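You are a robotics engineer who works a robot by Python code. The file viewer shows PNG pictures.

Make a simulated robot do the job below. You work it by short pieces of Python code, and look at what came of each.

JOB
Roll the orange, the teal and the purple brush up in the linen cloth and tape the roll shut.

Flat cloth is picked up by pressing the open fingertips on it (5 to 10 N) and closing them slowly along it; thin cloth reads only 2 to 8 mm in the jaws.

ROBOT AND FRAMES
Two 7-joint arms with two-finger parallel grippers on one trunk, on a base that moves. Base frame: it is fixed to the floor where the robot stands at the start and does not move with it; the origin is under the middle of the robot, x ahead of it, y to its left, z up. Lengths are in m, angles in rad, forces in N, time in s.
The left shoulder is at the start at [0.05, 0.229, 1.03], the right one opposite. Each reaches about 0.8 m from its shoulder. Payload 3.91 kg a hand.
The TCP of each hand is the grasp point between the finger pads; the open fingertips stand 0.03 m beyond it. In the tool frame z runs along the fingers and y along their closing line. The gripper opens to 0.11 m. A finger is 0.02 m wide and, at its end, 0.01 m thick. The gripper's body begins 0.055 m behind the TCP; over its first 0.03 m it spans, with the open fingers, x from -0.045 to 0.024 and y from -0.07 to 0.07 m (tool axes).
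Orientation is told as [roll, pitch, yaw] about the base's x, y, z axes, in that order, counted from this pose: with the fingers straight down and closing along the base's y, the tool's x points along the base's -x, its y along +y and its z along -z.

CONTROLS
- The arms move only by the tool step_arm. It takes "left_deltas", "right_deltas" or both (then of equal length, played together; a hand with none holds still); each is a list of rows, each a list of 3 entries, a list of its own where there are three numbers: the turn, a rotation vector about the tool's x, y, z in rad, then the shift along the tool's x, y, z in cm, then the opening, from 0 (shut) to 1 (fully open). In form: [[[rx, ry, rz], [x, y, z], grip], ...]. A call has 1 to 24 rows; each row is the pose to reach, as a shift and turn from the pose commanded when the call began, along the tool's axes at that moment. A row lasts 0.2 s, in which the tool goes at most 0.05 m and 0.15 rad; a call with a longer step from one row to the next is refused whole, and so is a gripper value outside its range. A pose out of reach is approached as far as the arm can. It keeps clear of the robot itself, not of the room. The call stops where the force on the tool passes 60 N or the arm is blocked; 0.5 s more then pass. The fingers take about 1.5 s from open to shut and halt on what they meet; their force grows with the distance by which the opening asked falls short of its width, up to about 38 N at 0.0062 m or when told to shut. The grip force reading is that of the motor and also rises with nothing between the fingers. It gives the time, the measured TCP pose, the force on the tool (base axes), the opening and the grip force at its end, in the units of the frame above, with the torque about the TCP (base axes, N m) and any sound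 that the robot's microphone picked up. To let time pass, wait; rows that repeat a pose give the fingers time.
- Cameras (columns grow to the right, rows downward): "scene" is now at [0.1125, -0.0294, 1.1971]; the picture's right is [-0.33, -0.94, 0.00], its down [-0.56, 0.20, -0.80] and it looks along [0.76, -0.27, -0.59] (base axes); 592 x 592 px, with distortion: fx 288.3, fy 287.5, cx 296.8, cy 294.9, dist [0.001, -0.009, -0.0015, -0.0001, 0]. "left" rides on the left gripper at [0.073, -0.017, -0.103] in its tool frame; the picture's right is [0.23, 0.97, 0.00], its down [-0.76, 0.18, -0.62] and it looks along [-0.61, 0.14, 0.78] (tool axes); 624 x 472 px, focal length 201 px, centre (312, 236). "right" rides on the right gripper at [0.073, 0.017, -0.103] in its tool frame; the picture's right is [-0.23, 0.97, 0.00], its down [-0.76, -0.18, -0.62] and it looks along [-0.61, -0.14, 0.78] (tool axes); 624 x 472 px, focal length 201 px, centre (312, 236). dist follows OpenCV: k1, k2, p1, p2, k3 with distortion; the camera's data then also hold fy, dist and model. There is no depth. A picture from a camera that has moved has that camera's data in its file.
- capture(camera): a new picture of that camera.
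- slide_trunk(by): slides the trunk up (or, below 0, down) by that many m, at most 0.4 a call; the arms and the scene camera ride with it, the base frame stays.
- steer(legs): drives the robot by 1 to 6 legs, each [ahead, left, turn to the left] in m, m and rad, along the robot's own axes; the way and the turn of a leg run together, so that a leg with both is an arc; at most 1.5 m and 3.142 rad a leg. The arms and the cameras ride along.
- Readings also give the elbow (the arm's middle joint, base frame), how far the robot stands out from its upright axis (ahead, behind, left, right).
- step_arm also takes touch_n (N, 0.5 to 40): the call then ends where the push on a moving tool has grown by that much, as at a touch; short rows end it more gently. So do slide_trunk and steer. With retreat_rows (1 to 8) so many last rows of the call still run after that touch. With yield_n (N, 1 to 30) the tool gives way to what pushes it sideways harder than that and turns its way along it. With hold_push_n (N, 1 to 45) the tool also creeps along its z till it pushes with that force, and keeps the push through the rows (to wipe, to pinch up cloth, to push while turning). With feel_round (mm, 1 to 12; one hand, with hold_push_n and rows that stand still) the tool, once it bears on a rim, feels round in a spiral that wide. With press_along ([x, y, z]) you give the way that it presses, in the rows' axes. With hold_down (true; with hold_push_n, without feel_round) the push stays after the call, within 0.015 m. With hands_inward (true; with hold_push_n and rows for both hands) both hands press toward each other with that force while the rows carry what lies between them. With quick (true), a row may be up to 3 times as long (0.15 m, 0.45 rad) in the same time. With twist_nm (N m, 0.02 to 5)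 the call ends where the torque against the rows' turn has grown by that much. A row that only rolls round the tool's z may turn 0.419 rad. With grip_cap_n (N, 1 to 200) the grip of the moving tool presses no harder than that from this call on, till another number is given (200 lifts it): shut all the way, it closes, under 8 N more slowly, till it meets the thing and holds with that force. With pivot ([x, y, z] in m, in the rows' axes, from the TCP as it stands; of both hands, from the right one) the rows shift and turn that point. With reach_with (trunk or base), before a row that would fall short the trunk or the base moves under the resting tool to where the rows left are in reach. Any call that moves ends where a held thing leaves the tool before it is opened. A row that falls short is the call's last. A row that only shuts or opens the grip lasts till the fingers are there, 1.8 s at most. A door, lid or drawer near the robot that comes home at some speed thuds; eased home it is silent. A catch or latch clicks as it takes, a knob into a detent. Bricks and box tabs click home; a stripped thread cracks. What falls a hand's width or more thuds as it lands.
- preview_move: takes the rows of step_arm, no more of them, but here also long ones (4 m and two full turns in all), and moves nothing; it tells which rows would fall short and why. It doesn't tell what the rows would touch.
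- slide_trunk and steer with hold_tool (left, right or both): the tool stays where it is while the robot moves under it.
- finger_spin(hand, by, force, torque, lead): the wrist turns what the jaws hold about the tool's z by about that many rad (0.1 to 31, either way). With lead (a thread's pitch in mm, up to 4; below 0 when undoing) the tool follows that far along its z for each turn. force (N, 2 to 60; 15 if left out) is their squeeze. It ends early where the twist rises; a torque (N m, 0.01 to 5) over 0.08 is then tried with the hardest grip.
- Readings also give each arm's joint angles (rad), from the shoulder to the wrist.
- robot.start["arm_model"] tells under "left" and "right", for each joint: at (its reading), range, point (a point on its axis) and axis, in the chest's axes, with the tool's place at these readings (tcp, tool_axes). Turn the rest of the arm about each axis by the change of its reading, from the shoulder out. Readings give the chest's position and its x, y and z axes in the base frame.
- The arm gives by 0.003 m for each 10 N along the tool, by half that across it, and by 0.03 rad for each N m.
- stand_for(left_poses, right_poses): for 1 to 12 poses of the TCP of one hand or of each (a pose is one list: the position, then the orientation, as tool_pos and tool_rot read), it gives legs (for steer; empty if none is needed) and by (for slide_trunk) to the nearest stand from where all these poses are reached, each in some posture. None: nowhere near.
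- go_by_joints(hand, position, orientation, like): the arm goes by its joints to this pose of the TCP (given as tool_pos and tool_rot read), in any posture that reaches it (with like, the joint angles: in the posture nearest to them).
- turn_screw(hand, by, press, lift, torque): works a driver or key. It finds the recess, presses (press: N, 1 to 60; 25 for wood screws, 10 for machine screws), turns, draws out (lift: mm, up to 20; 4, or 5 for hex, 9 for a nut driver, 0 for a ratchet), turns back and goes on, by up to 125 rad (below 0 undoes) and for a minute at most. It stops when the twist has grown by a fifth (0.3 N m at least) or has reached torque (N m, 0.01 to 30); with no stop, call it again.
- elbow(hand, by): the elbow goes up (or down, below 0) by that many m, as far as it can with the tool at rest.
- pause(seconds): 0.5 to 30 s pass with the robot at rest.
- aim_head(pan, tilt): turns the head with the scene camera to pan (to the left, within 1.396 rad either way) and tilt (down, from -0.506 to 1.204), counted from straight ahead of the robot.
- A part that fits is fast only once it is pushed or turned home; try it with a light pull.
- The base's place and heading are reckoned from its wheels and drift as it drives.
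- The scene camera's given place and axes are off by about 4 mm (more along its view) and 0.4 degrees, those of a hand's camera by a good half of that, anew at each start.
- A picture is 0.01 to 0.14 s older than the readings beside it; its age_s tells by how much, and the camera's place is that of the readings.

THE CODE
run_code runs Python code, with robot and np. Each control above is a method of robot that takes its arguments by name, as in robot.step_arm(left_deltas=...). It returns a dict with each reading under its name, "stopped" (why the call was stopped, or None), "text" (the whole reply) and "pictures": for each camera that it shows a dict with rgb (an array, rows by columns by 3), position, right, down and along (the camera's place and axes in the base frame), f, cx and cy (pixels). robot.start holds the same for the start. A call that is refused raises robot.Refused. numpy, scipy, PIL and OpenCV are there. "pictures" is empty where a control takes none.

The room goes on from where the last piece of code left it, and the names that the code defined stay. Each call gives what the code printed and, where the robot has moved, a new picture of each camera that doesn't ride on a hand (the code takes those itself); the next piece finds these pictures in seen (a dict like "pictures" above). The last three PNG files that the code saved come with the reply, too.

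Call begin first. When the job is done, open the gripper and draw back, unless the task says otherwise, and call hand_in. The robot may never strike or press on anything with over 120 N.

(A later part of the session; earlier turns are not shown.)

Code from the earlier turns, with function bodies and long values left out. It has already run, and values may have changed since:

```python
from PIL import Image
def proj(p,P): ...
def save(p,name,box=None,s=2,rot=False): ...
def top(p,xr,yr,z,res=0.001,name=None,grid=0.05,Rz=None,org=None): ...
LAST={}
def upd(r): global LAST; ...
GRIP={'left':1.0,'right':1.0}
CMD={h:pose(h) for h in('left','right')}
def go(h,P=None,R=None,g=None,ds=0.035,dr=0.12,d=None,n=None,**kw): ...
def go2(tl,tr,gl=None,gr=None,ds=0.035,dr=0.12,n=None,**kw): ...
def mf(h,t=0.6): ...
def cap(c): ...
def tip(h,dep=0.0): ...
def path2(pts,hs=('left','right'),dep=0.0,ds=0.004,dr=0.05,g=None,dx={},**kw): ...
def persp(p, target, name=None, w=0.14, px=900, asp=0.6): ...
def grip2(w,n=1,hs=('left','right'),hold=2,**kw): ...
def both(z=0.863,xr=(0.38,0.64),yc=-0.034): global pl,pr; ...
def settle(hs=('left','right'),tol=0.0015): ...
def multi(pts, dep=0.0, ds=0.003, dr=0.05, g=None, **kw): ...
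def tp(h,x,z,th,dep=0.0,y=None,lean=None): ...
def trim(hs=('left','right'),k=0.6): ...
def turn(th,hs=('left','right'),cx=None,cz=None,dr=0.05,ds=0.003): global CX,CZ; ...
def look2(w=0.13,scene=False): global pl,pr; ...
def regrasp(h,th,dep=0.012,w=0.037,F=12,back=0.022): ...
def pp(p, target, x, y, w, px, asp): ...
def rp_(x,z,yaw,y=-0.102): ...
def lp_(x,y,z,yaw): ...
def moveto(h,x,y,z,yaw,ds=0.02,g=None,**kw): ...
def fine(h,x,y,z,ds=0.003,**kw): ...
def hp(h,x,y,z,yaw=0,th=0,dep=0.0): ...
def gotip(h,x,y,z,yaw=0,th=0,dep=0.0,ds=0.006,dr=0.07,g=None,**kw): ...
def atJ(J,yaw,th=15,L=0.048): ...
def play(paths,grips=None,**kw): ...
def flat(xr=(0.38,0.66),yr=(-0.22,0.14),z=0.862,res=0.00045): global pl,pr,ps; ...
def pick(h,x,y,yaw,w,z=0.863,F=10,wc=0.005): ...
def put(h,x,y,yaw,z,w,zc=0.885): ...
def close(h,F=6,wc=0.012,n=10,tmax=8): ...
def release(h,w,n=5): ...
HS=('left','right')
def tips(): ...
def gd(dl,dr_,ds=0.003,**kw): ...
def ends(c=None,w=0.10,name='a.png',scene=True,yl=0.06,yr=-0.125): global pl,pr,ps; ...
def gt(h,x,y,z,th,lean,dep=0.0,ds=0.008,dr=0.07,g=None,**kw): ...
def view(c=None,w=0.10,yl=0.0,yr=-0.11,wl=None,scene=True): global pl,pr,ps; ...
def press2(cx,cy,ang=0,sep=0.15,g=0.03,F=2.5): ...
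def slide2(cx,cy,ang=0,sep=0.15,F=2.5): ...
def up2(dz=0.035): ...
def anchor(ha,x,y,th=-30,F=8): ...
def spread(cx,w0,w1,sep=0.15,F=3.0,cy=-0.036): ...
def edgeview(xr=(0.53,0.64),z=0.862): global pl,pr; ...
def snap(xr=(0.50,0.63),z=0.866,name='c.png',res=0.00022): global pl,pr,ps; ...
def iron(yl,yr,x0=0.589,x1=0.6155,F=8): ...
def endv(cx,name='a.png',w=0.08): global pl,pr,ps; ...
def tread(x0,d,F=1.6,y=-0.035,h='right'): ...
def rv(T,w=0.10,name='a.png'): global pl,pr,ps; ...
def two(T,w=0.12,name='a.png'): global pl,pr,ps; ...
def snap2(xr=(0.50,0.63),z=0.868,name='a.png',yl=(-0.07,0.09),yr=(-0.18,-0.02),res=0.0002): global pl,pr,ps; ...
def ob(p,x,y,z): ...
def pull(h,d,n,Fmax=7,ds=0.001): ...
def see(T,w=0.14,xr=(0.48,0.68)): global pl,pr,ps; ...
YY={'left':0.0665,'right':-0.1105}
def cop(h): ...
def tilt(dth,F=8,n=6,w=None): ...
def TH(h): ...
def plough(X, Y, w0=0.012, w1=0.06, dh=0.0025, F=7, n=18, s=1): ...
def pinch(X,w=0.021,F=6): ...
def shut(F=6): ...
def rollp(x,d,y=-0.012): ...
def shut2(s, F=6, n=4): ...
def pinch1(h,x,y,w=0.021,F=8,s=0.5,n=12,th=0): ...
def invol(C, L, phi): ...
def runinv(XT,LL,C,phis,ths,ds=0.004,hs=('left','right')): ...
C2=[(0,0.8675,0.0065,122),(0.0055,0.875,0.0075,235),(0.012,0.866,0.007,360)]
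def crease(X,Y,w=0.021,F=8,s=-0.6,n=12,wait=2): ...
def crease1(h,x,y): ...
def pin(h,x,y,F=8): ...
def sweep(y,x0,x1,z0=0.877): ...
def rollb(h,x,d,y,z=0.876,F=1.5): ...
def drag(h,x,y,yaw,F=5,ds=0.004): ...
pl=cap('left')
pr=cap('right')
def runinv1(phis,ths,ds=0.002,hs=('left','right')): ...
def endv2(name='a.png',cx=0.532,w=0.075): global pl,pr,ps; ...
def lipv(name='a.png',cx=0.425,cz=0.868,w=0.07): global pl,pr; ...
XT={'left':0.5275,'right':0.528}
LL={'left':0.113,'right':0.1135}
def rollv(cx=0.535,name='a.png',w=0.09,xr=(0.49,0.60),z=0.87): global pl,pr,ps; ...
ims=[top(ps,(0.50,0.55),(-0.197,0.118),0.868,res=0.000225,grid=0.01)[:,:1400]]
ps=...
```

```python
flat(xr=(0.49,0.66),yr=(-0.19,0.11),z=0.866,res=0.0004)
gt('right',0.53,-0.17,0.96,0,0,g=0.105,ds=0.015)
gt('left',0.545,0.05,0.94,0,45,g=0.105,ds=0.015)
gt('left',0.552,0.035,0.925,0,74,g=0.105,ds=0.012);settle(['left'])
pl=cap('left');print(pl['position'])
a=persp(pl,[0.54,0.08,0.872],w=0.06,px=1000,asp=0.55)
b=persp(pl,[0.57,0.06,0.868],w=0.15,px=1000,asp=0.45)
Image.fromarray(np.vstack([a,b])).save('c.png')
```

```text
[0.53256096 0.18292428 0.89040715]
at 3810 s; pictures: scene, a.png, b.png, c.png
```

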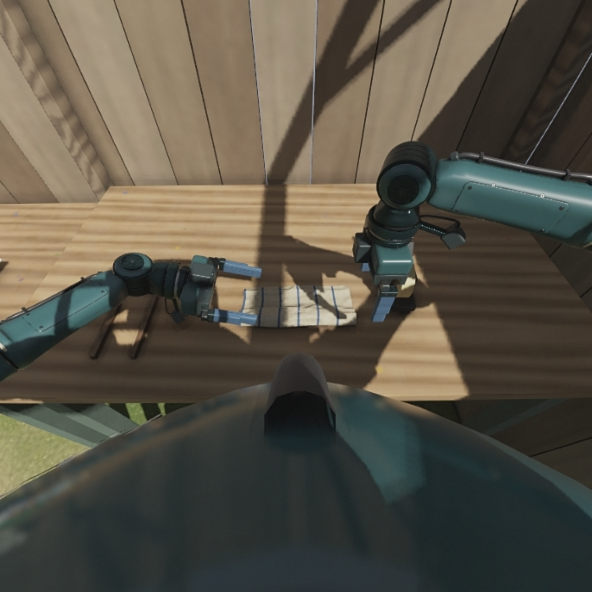

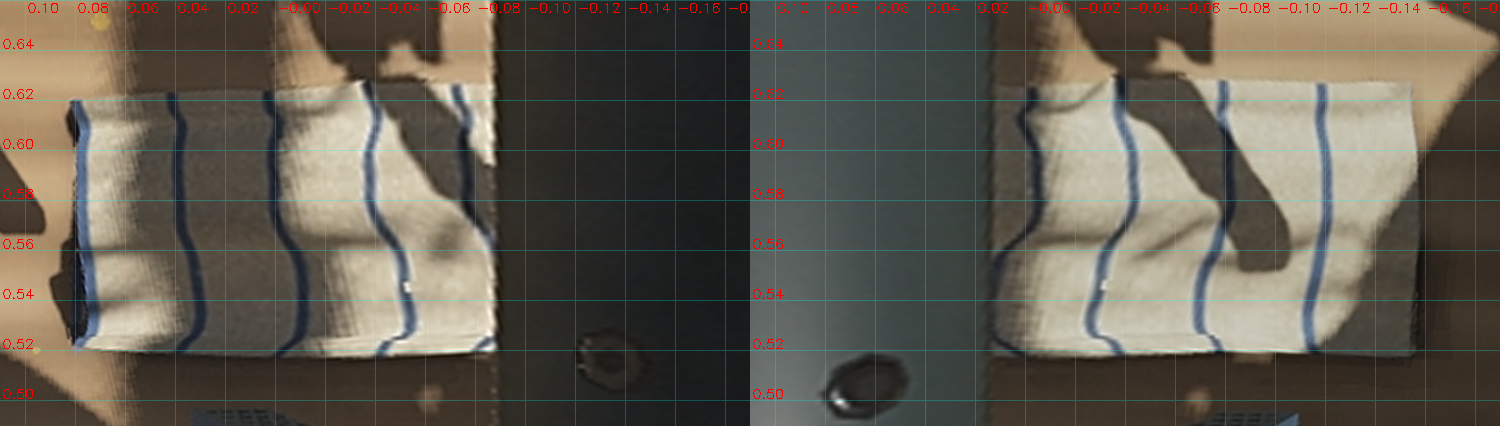

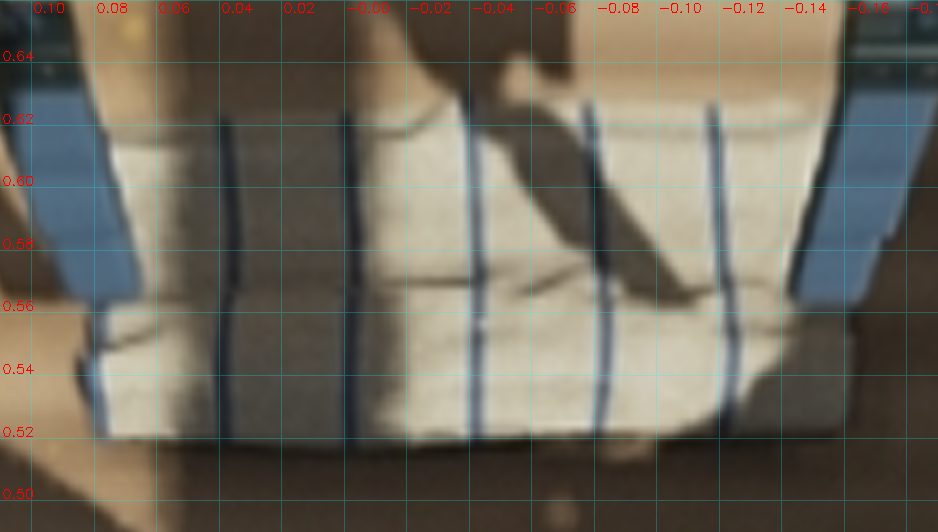

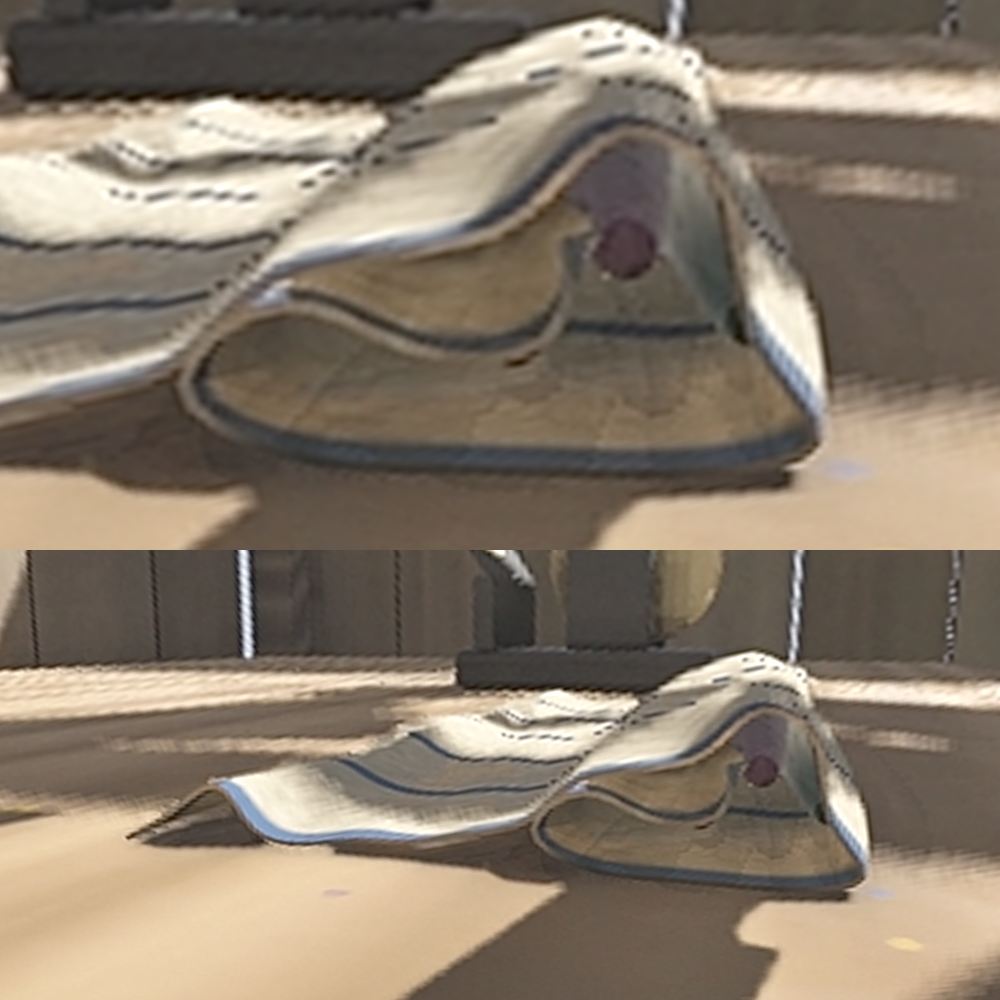

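```python
h='left'
gt('left',0.545,0.05,0.94,0,40,g=0.105,ds=0.015)
gt('right',0.50,-0.19,0.93,0,15,g=0.105,ds=0.015)
gt('left',0.541,-0.044,0.90,0,0,g=0.056,ds=0.015);settle();trim([h],0.6)
fine(h,0.541,-0.044,0.870,ds=0.004)
go(h,d=[0,0,0.8628-tip(h)[2]],ds=0.001,touch_n=1.2);settle([h]);print(tip(h),mf(h),LAST['left_opening'])
def holdv(name='a.png',c=(0.535,0.872),w=0.11):
    global pl,pr,ps
    pl=cap('left');pr=cap('right');ps=cap('scene')
    a=persp(pl,[c[0],-0.01,c[1]],w=w,px=700,asp=0.85);b=persp(pr,[c[0],-0.09,c[1]],w=w,px=700,asp=0.85)
    d=top(ps,(c[0]-0.04,c[0]+0.10),(-0.197,0.118),c[1],res=0.000225,grid=0.02)[:,:1400]
    Image.fromarray(np.vstack([np.hstack([a,b]),d])).save(name)
holdv()
```

```text
[ 0.54   -0.0437  0.8647] [-0.24 -0.25  0.09] 0.0558
at 3821 s; pictures: scene, a.png
```

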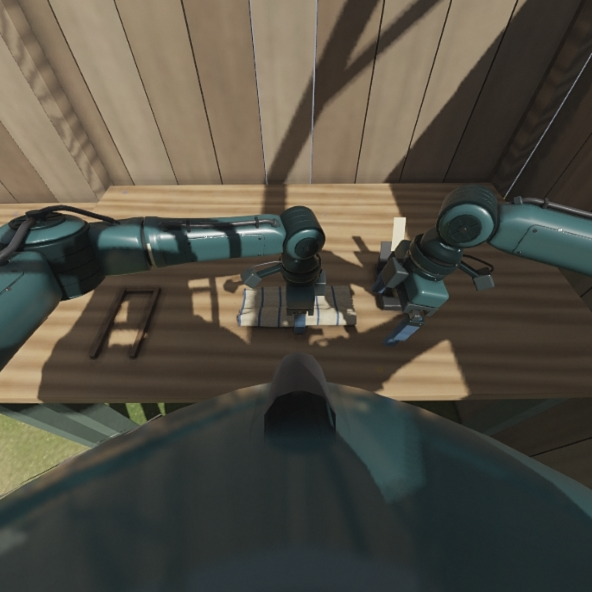

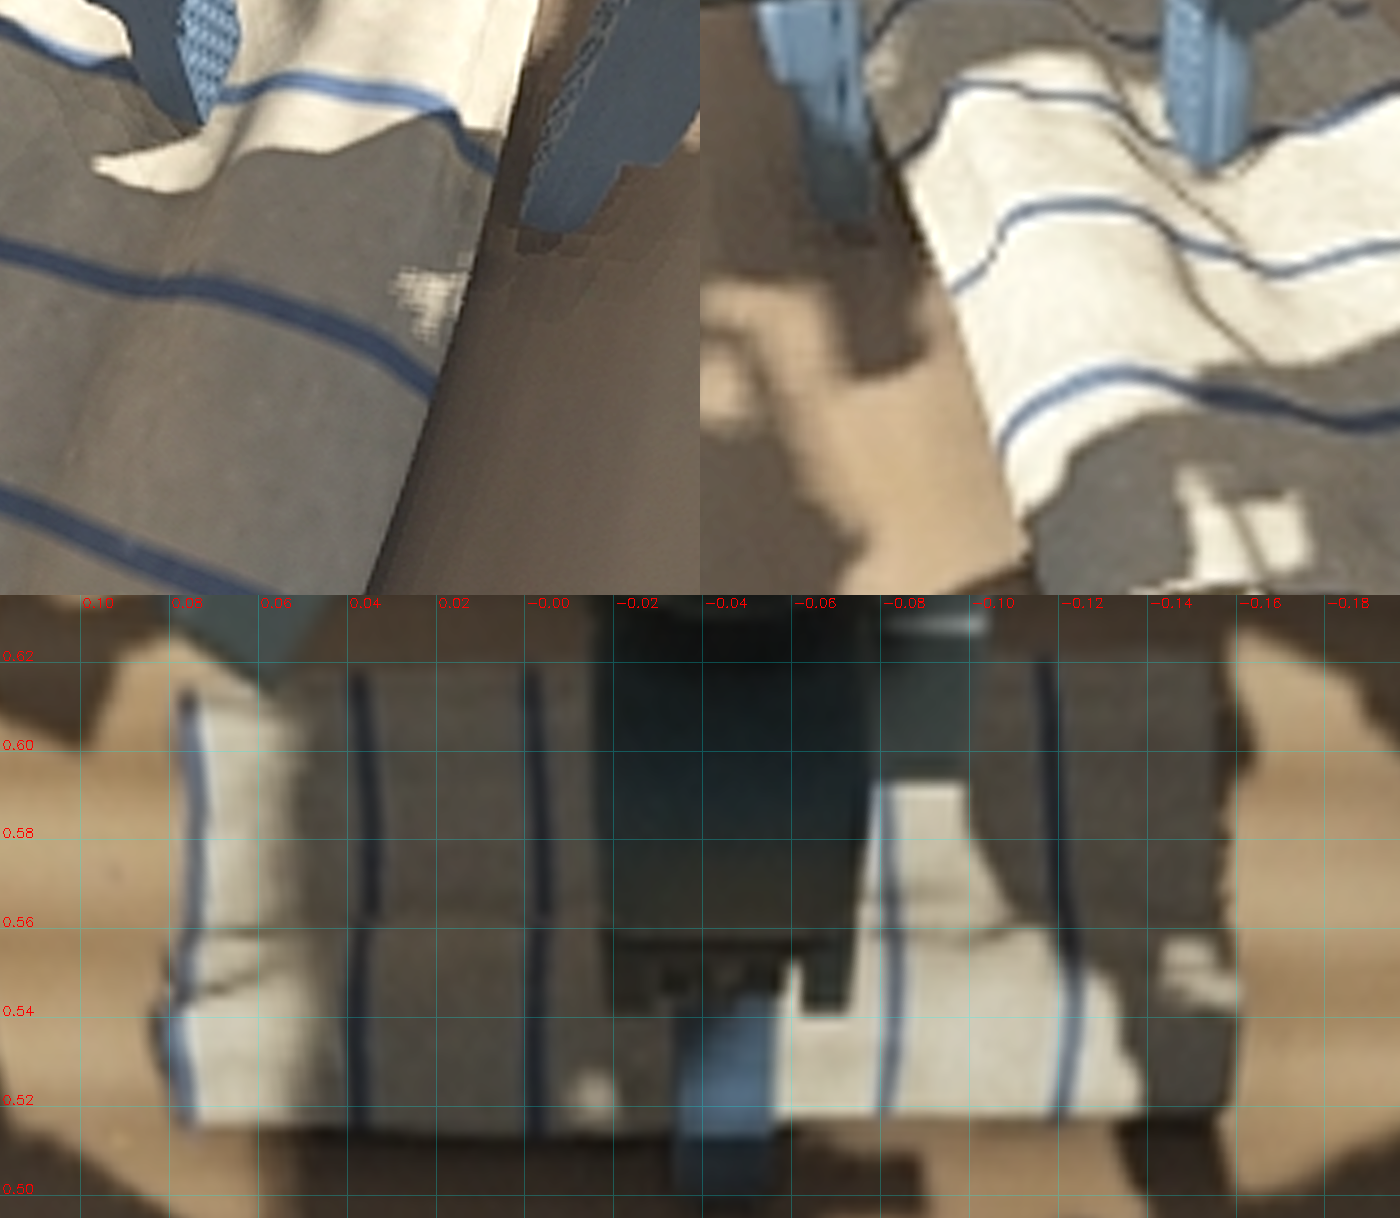

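```python
go(h,d=[0,0,-0.0015],ds=0.0007,touch_n=1.2);settle([h]);print(tip(h),mf(h))
def sq(h,cx,w1,n=8,F=4):
    w0=LAST[h+'_opening'];dx=cx-tip(h)[0]
    P=[(CMD[h][0]+[dx*(k+1)/n,0,0],CMD[h][1]) for k in range(n)]
    play({h:P},{h:[(w0+(w1-w0)*(k+1)/n)/0.11 for k in range(n)]},grip_cap_n=F)
    for i in range(10):
        o=LAST[h+'_opening'];upd(robot.pause(seconds=0.5))
        if abs(LAST[h+'_opening']-o)<0.0002 and (LAST[h+'_gripper_force']>0.6*F or LAST[h+'_opening']<w1+0.001): break
    print(tip(h),LAST[h+'_opening'],LAST[h+'_gripper_force'],mf(h))
sq(h,0.5355,0.034,n=6)
holdv()
```

```text
[ 0.54   -0.0437  0.8616] [-0.18 -0.13 -0.12]
[ 0.5359 -0.0433  0.8612] 0.0343 0.2 [ 0.1   0.17 -0.03]
at 3831 s; pictures: scene, a.png
```

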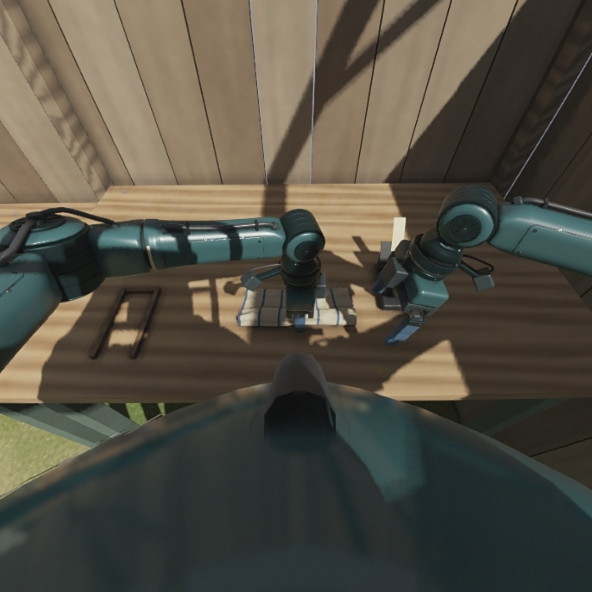

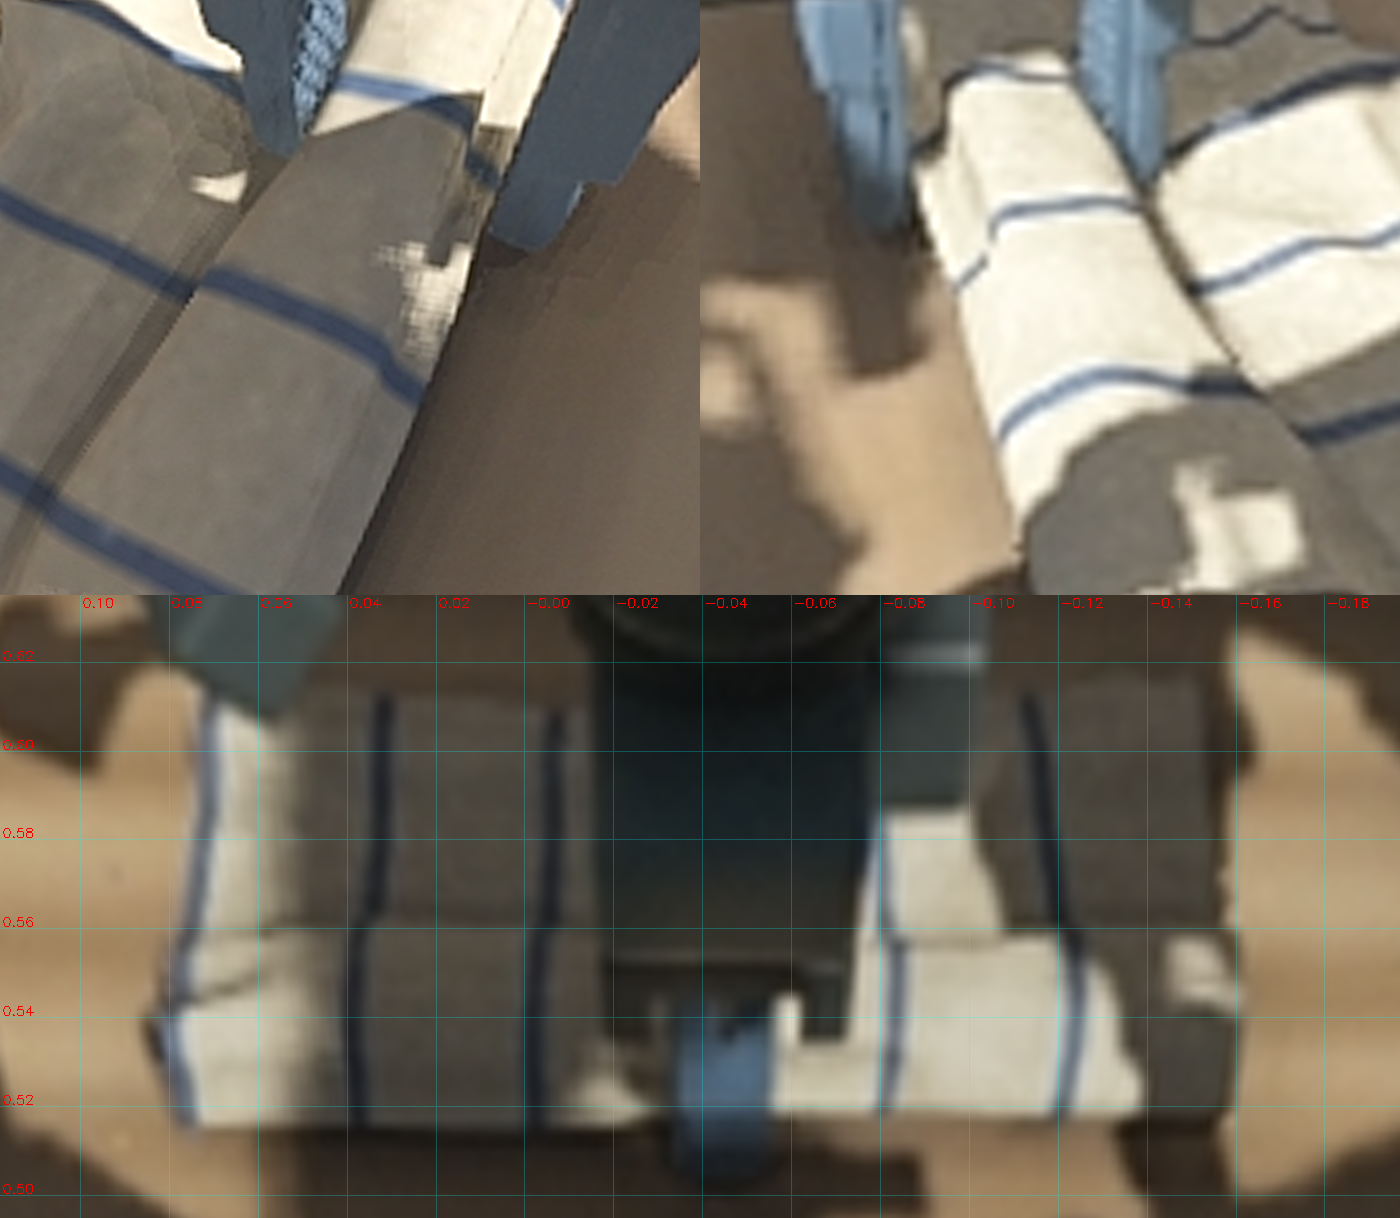

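```python
go(h,d=[0,0,0.0015],ds=0.0007);settle([h]);print(tip(h))
sq(h,0.5342,0.0265,n=2)
holdv('b.png')
sq(h,0.534,0.018,n=2)
holdv()
```

```text
[ 0.5371 -0.0441  0.8626]
[ 0.5339 -0.0437  0.8622] 0.0264 0.3 [ 0.1  -0.2   0.02]
[ 0.5339 -0.0438  0.8625] 0.021 4.2 [0.08 0.22 0.97]
at 3838 s; pictures: scene, b.png, a.png
```

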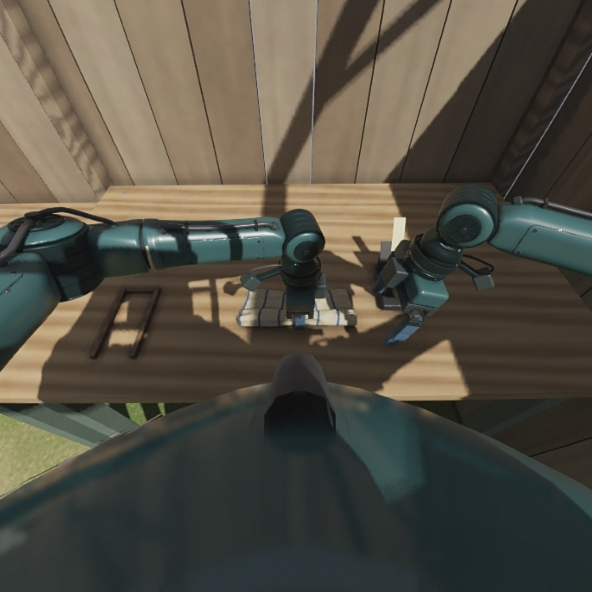

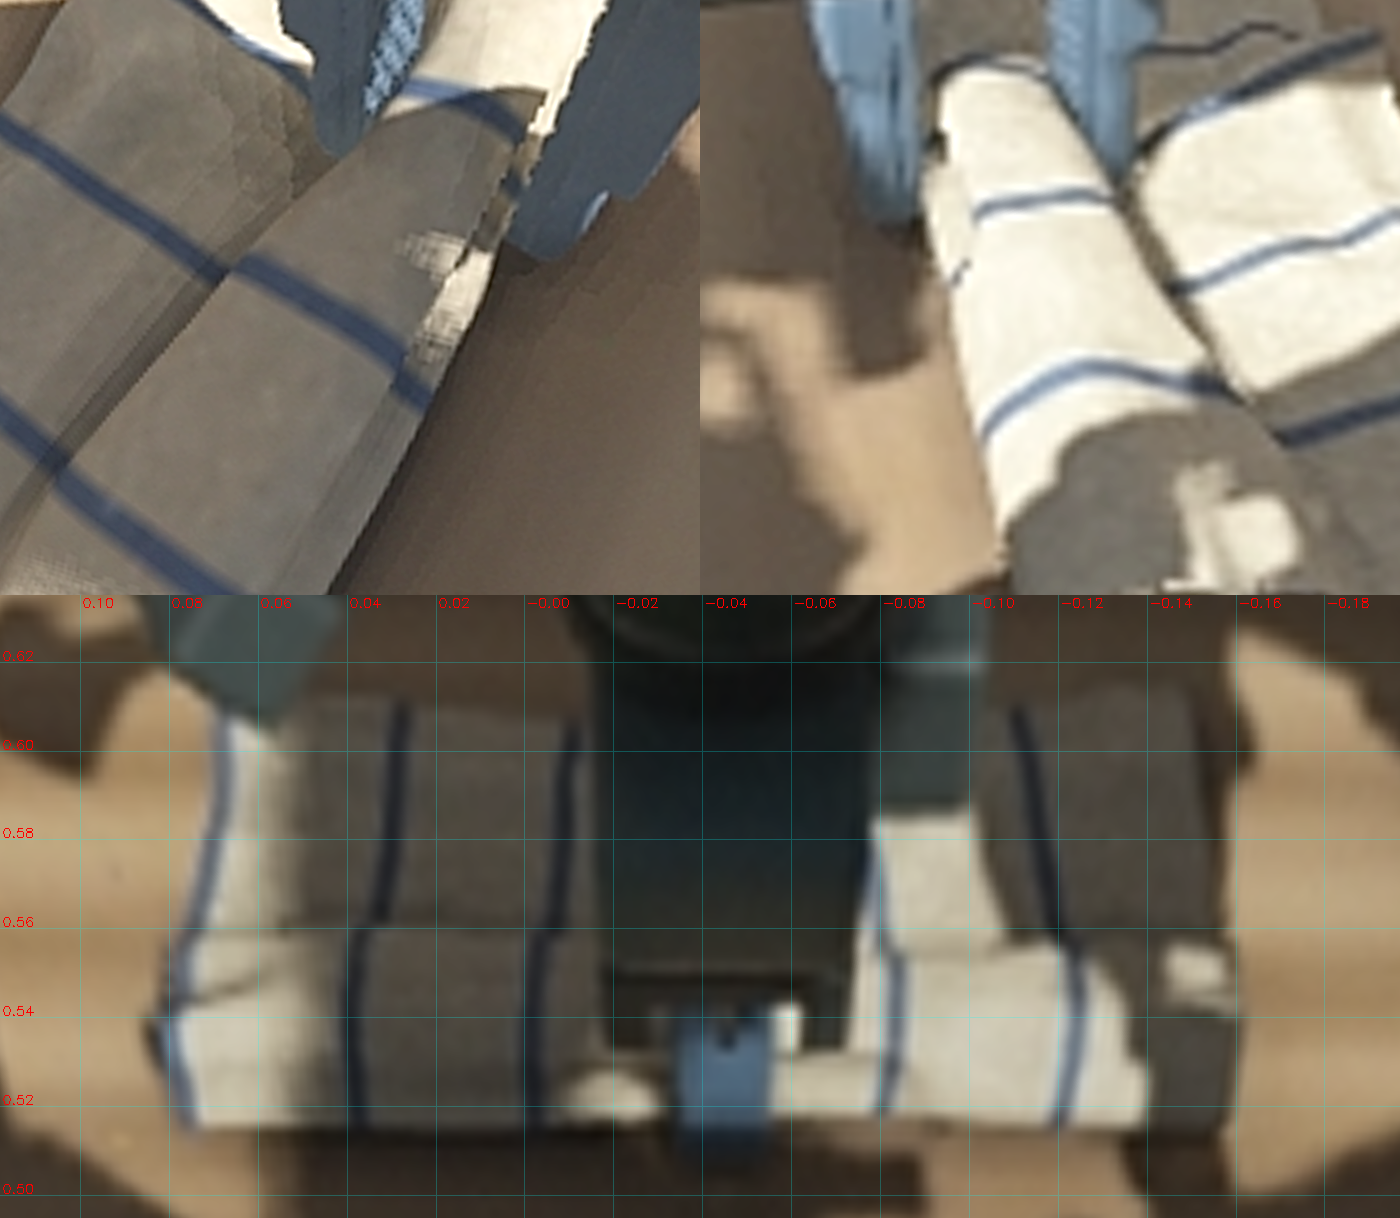

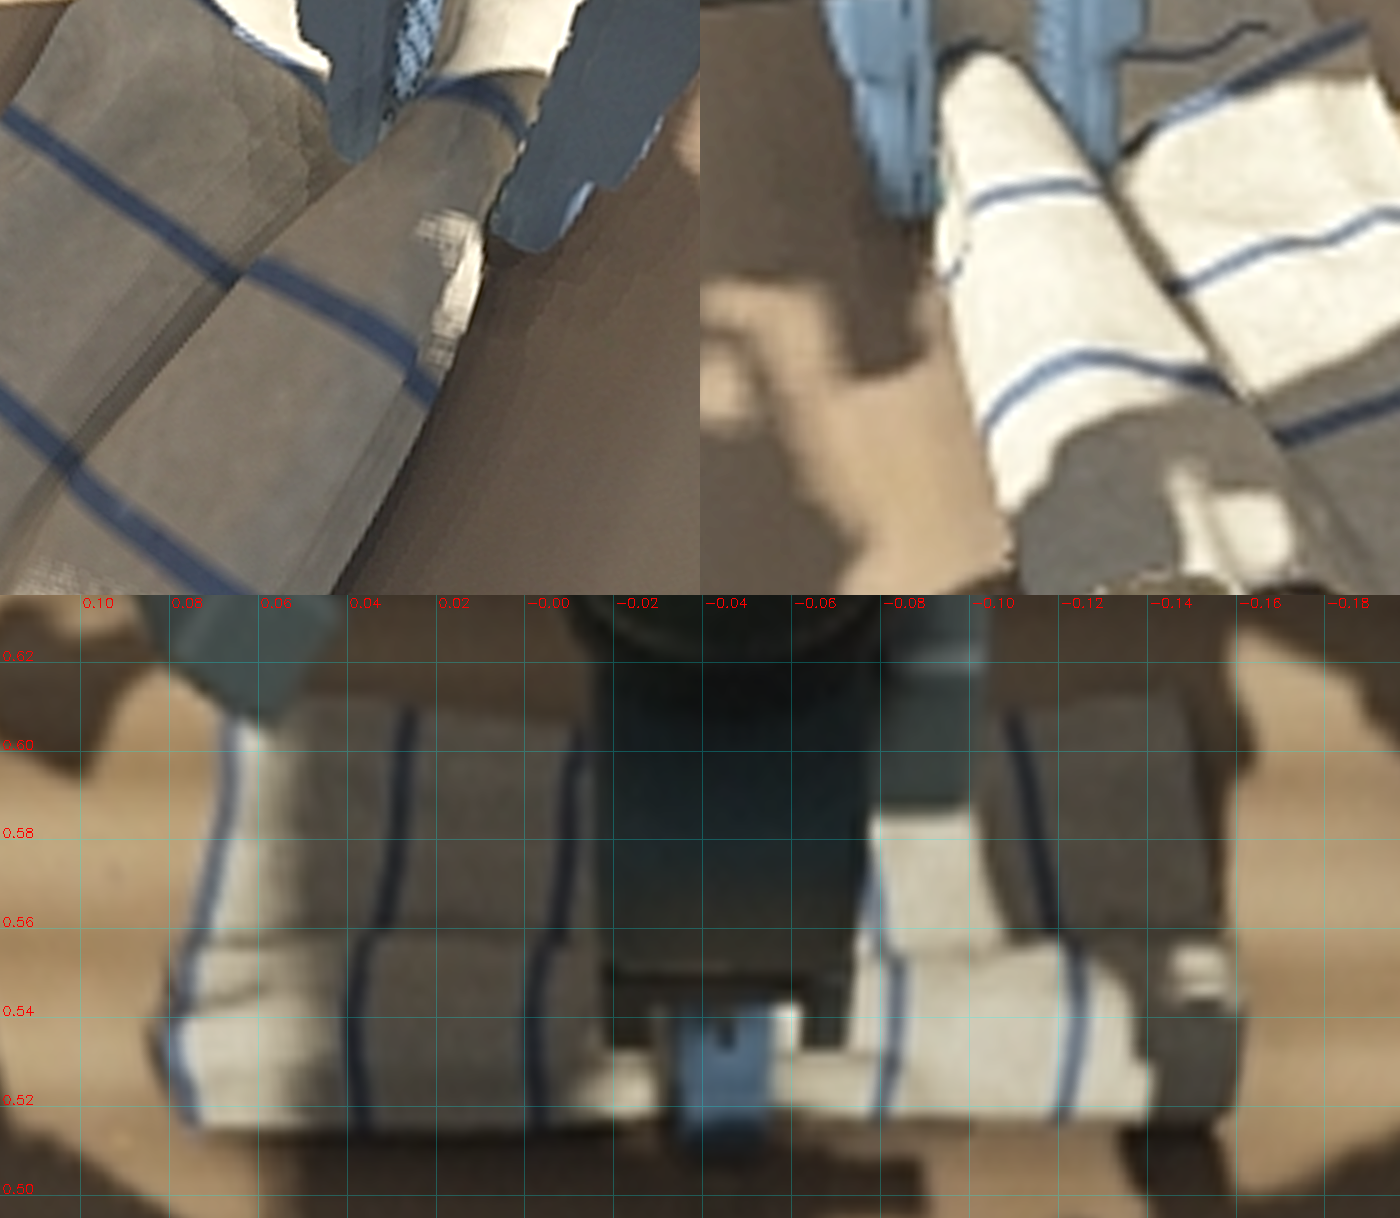

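```python
go(h,d=[0,0,0.012],ds=0.002);print(tip(h),LAST['left_opening'],mf(h))
go(h,d=[0.005,0,0.035],ds=0.003);print(tip(h),LAST['left_opening'],mf(h))
go(h,d=[-0.005,0,0.035],ds=0.003);settle([h]);print(tip(h),LAST['left_opening'],mf(h))
pl=cap('left');pr=cap('right');ps=cap('scene');t=tip(h)
a=persp(pl,[t[0],0.01,t[2]],w=0.15,px=700,asp=1.1);b=persp(pr,[t[0],-0.12,t[2]-0.015],w=0.12,px=700,asp=1.1)
Image.fromarray(np.hstack([a,b])).save('a.png')
u,v=proj(ps,[t[0],-0.04,t[2]-0.02]).astype(int);save(ps,'b.png',(u-90,v-45,u+90,v+45),7)
```

```text
[ 0.5341 -0.0439  0.8744] 0.0206 [-0.01  0.16 -0.58]
[ 0.5389 -0.0435  0.9093] 0.0206 [-0.05  0.25 -0.32]
[ 0.533  -0.0437  0.9456] 0.0206 [-0.4   0.21 -0.26]
at 3851 s; pictures: scene, a.png, b.png
```

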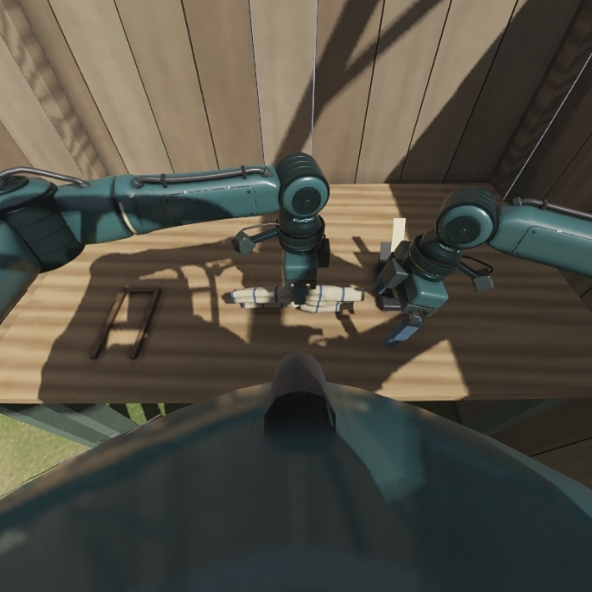

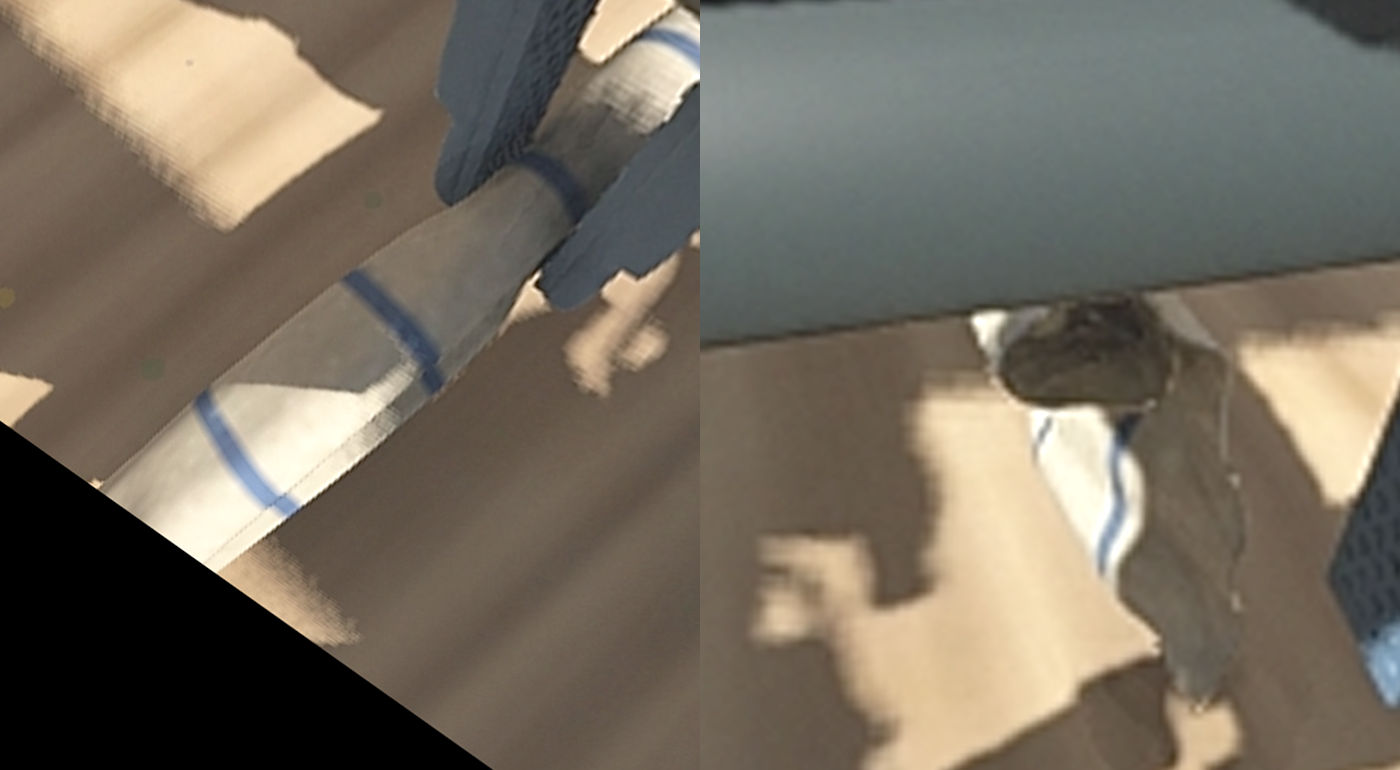

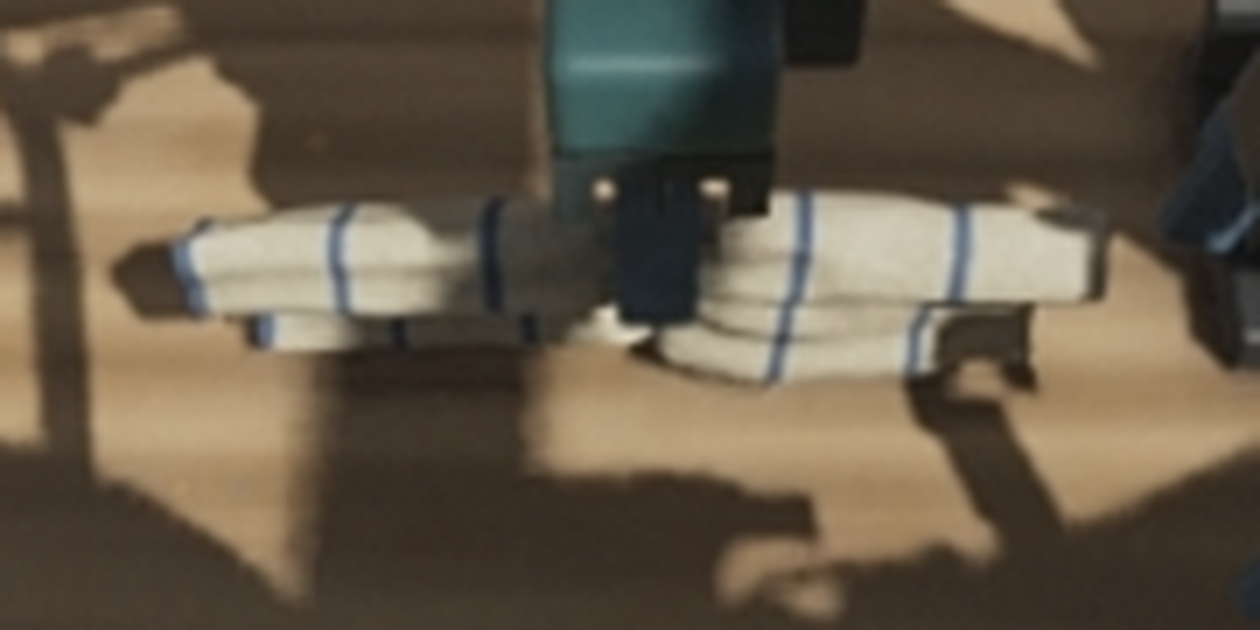

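```python
gt('right',0.47,-0.20,0.95,0,25,g=0.105,ds=0.012)
YY['left']=-0.0437
path2([(0.412,0.948,0)],hs=('left',),ds=0.006);settle([h])
def airv(name='a.png'):
    global pl,pr,ps
    pl=cap('left');pr=cap('right');ps=cap('scene');t=tip('left')
    a=persp(pl,[t[0]-0.01,0.01,t[2]-0.01],w=0.15,px=700,asp=0.9);b=persp(pr,[t[0]-0.015,-0.14,(t[2]+0.865)/2],w=0.14,px=700,asp=0.9)
    u,v=proj(ps,[t[0]-0.01,-0.04,t[2]-0.01]).astype(int);c=np.array(Image.fromarray(ps['rgb']).crop((u-100,v-30,u+100,v+40)).resize((1400,490),Image.LANCZOS))
    Image.fromarray(np.vstack([np.hstack([a,b]),c])).save(name)
path2([(0.418,0.935,0),(0.43,0.922,0),(0.452,0.904,0)],hs=('left',),ds=0.004);settle([h]);print(tip(h),LAST['left_opening'])
airv('b.png')
path2([(0.478,0.886,0),(0.497,0.876,0)],hs=('left',),ds=0.004);settle([h]);print(tip(h),LAST['left_opening'])
airv('a.png')
```

```text
[ 0.4525 -0.0435  0.9033] 0.0206
[ 0.4975 -0.0441  0.8755] 0.0206
at 3870 s; pictures: scene, b.png, a.png
```

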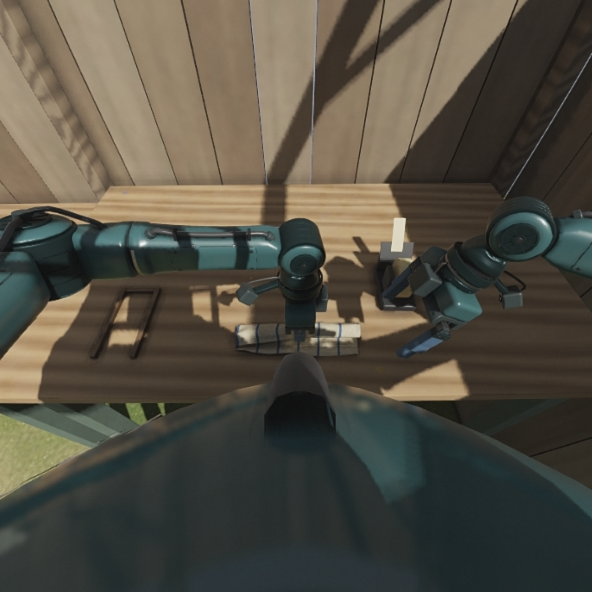

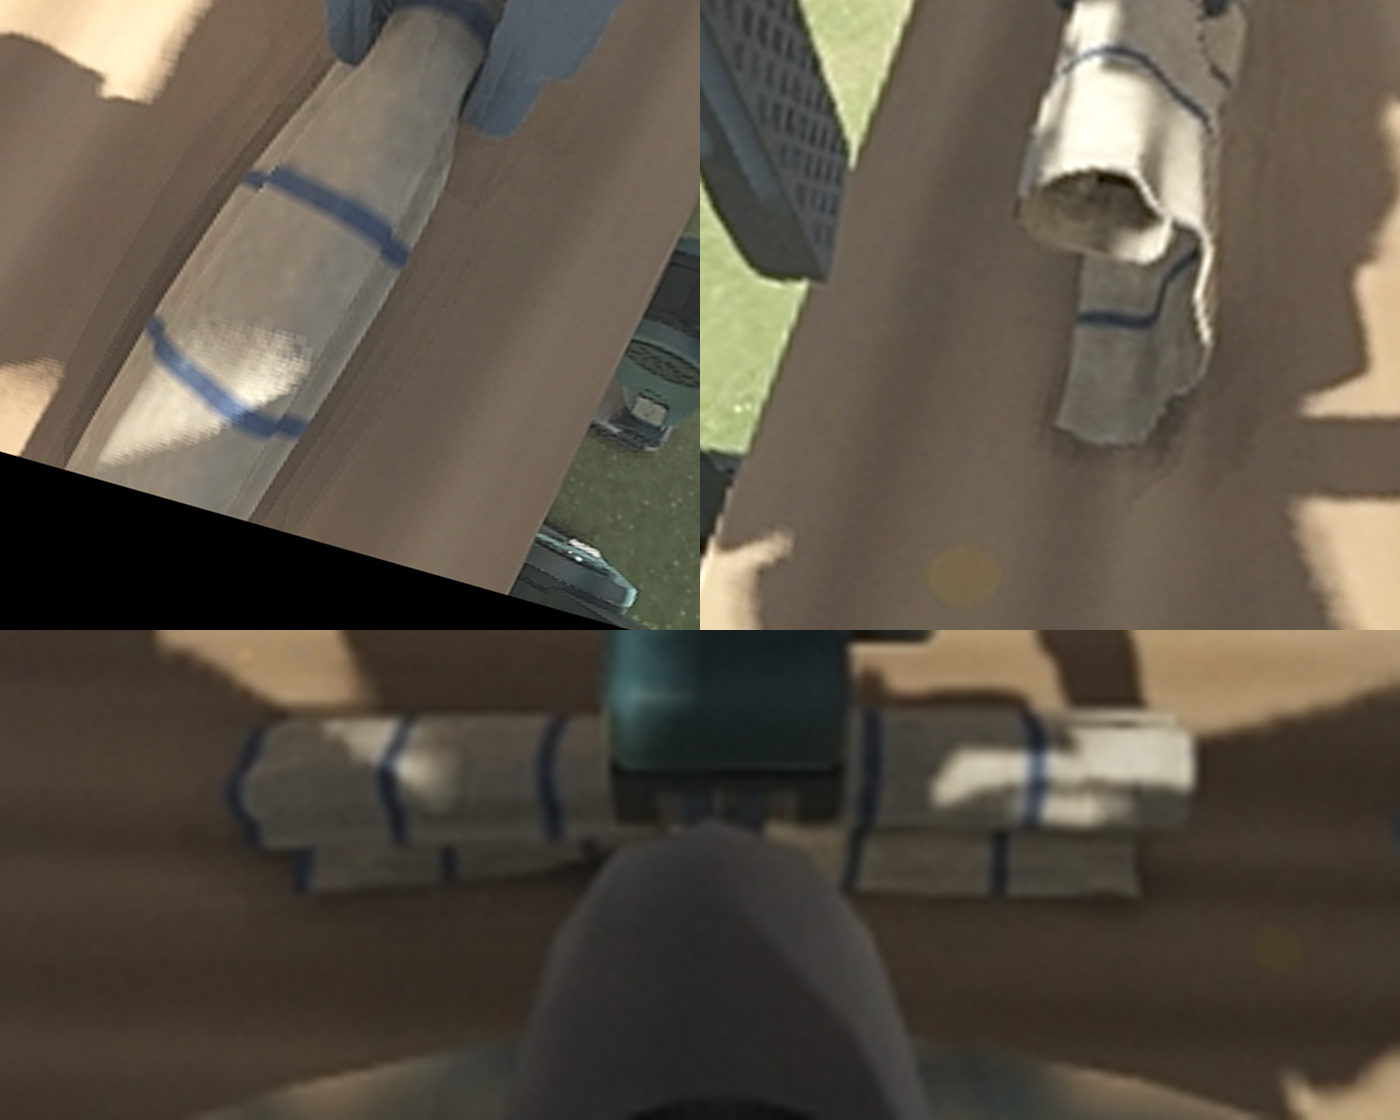

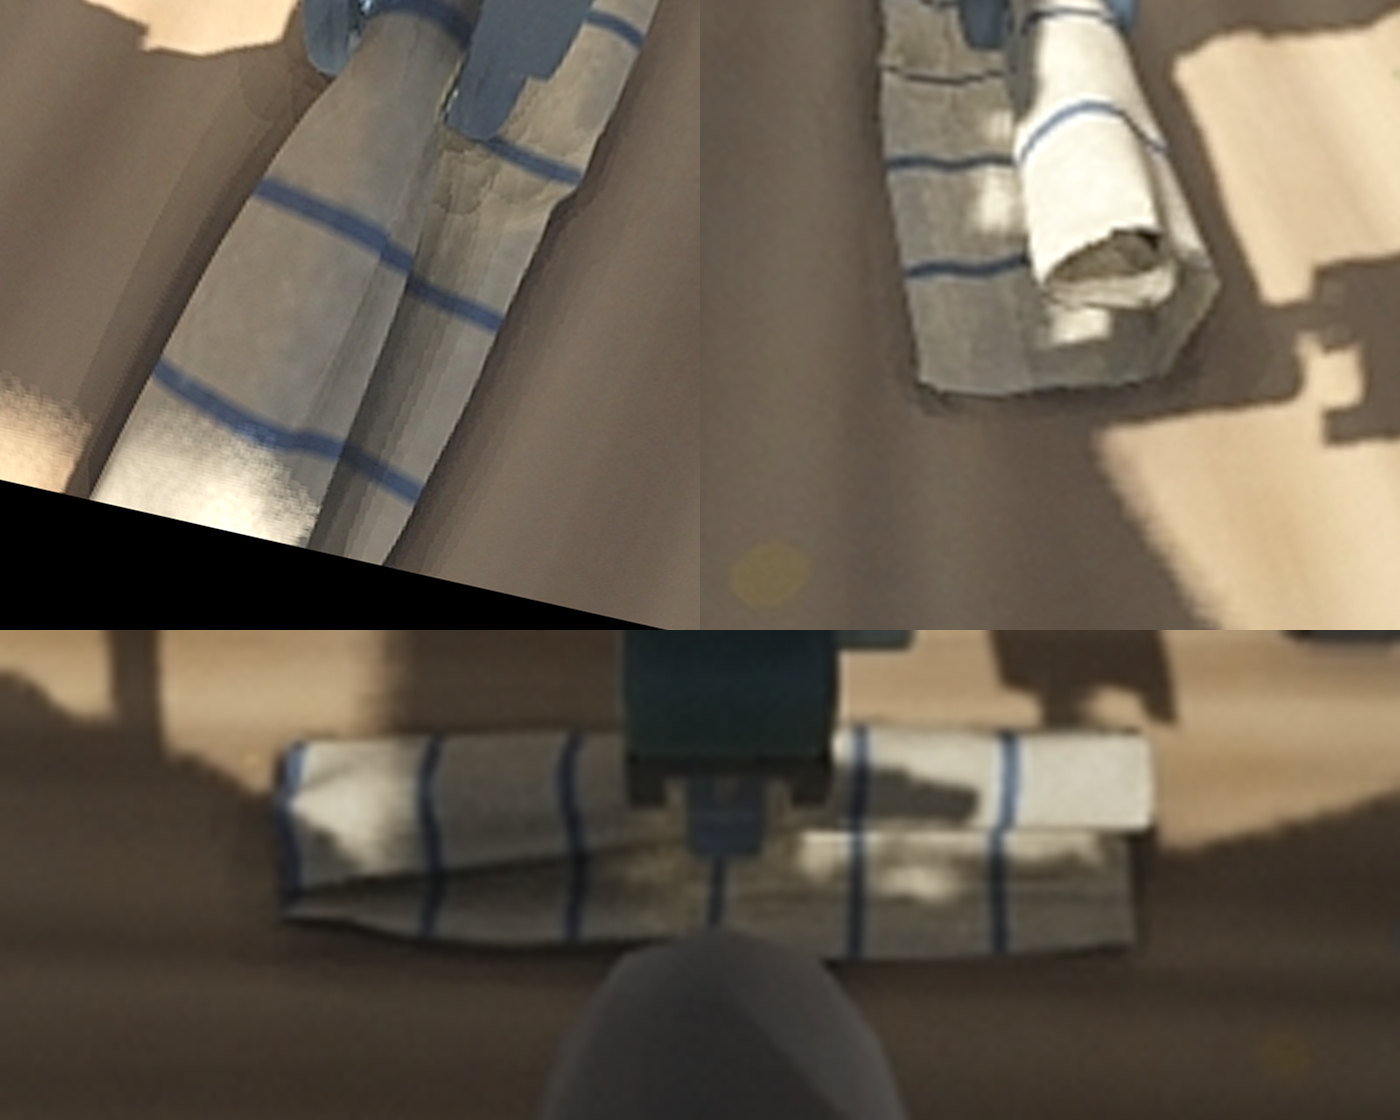

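```python
path2([(0.515,0.870,0),(0.530,0.867,0)],hs=('left',),ds=0.003);settle([h]);print(tip(h),LAST['left_opening'],mf(h))
go(h,d=[0.001,0,0.8642-tip(h)[2]],ds=0.0008,touch_n=1.5);settle([h]);print(tip(h),LAST['left_opening'],mf(h))
airv('a.png')
top(ps,(0.45,0.58),(-0.19,0.11),0.864,res=0.00022,grid=0.01,name='b.png')
```

```text
[ 0.5297 -0.0441  0.8657] 0.0206 [0.06 0.06 0.03]
[ 0.5301 -0.0432  0.8663] 0.0206 [-0.4   0.62  0.49]
at 3878 s; pictures: scene, a.png, b.png
```

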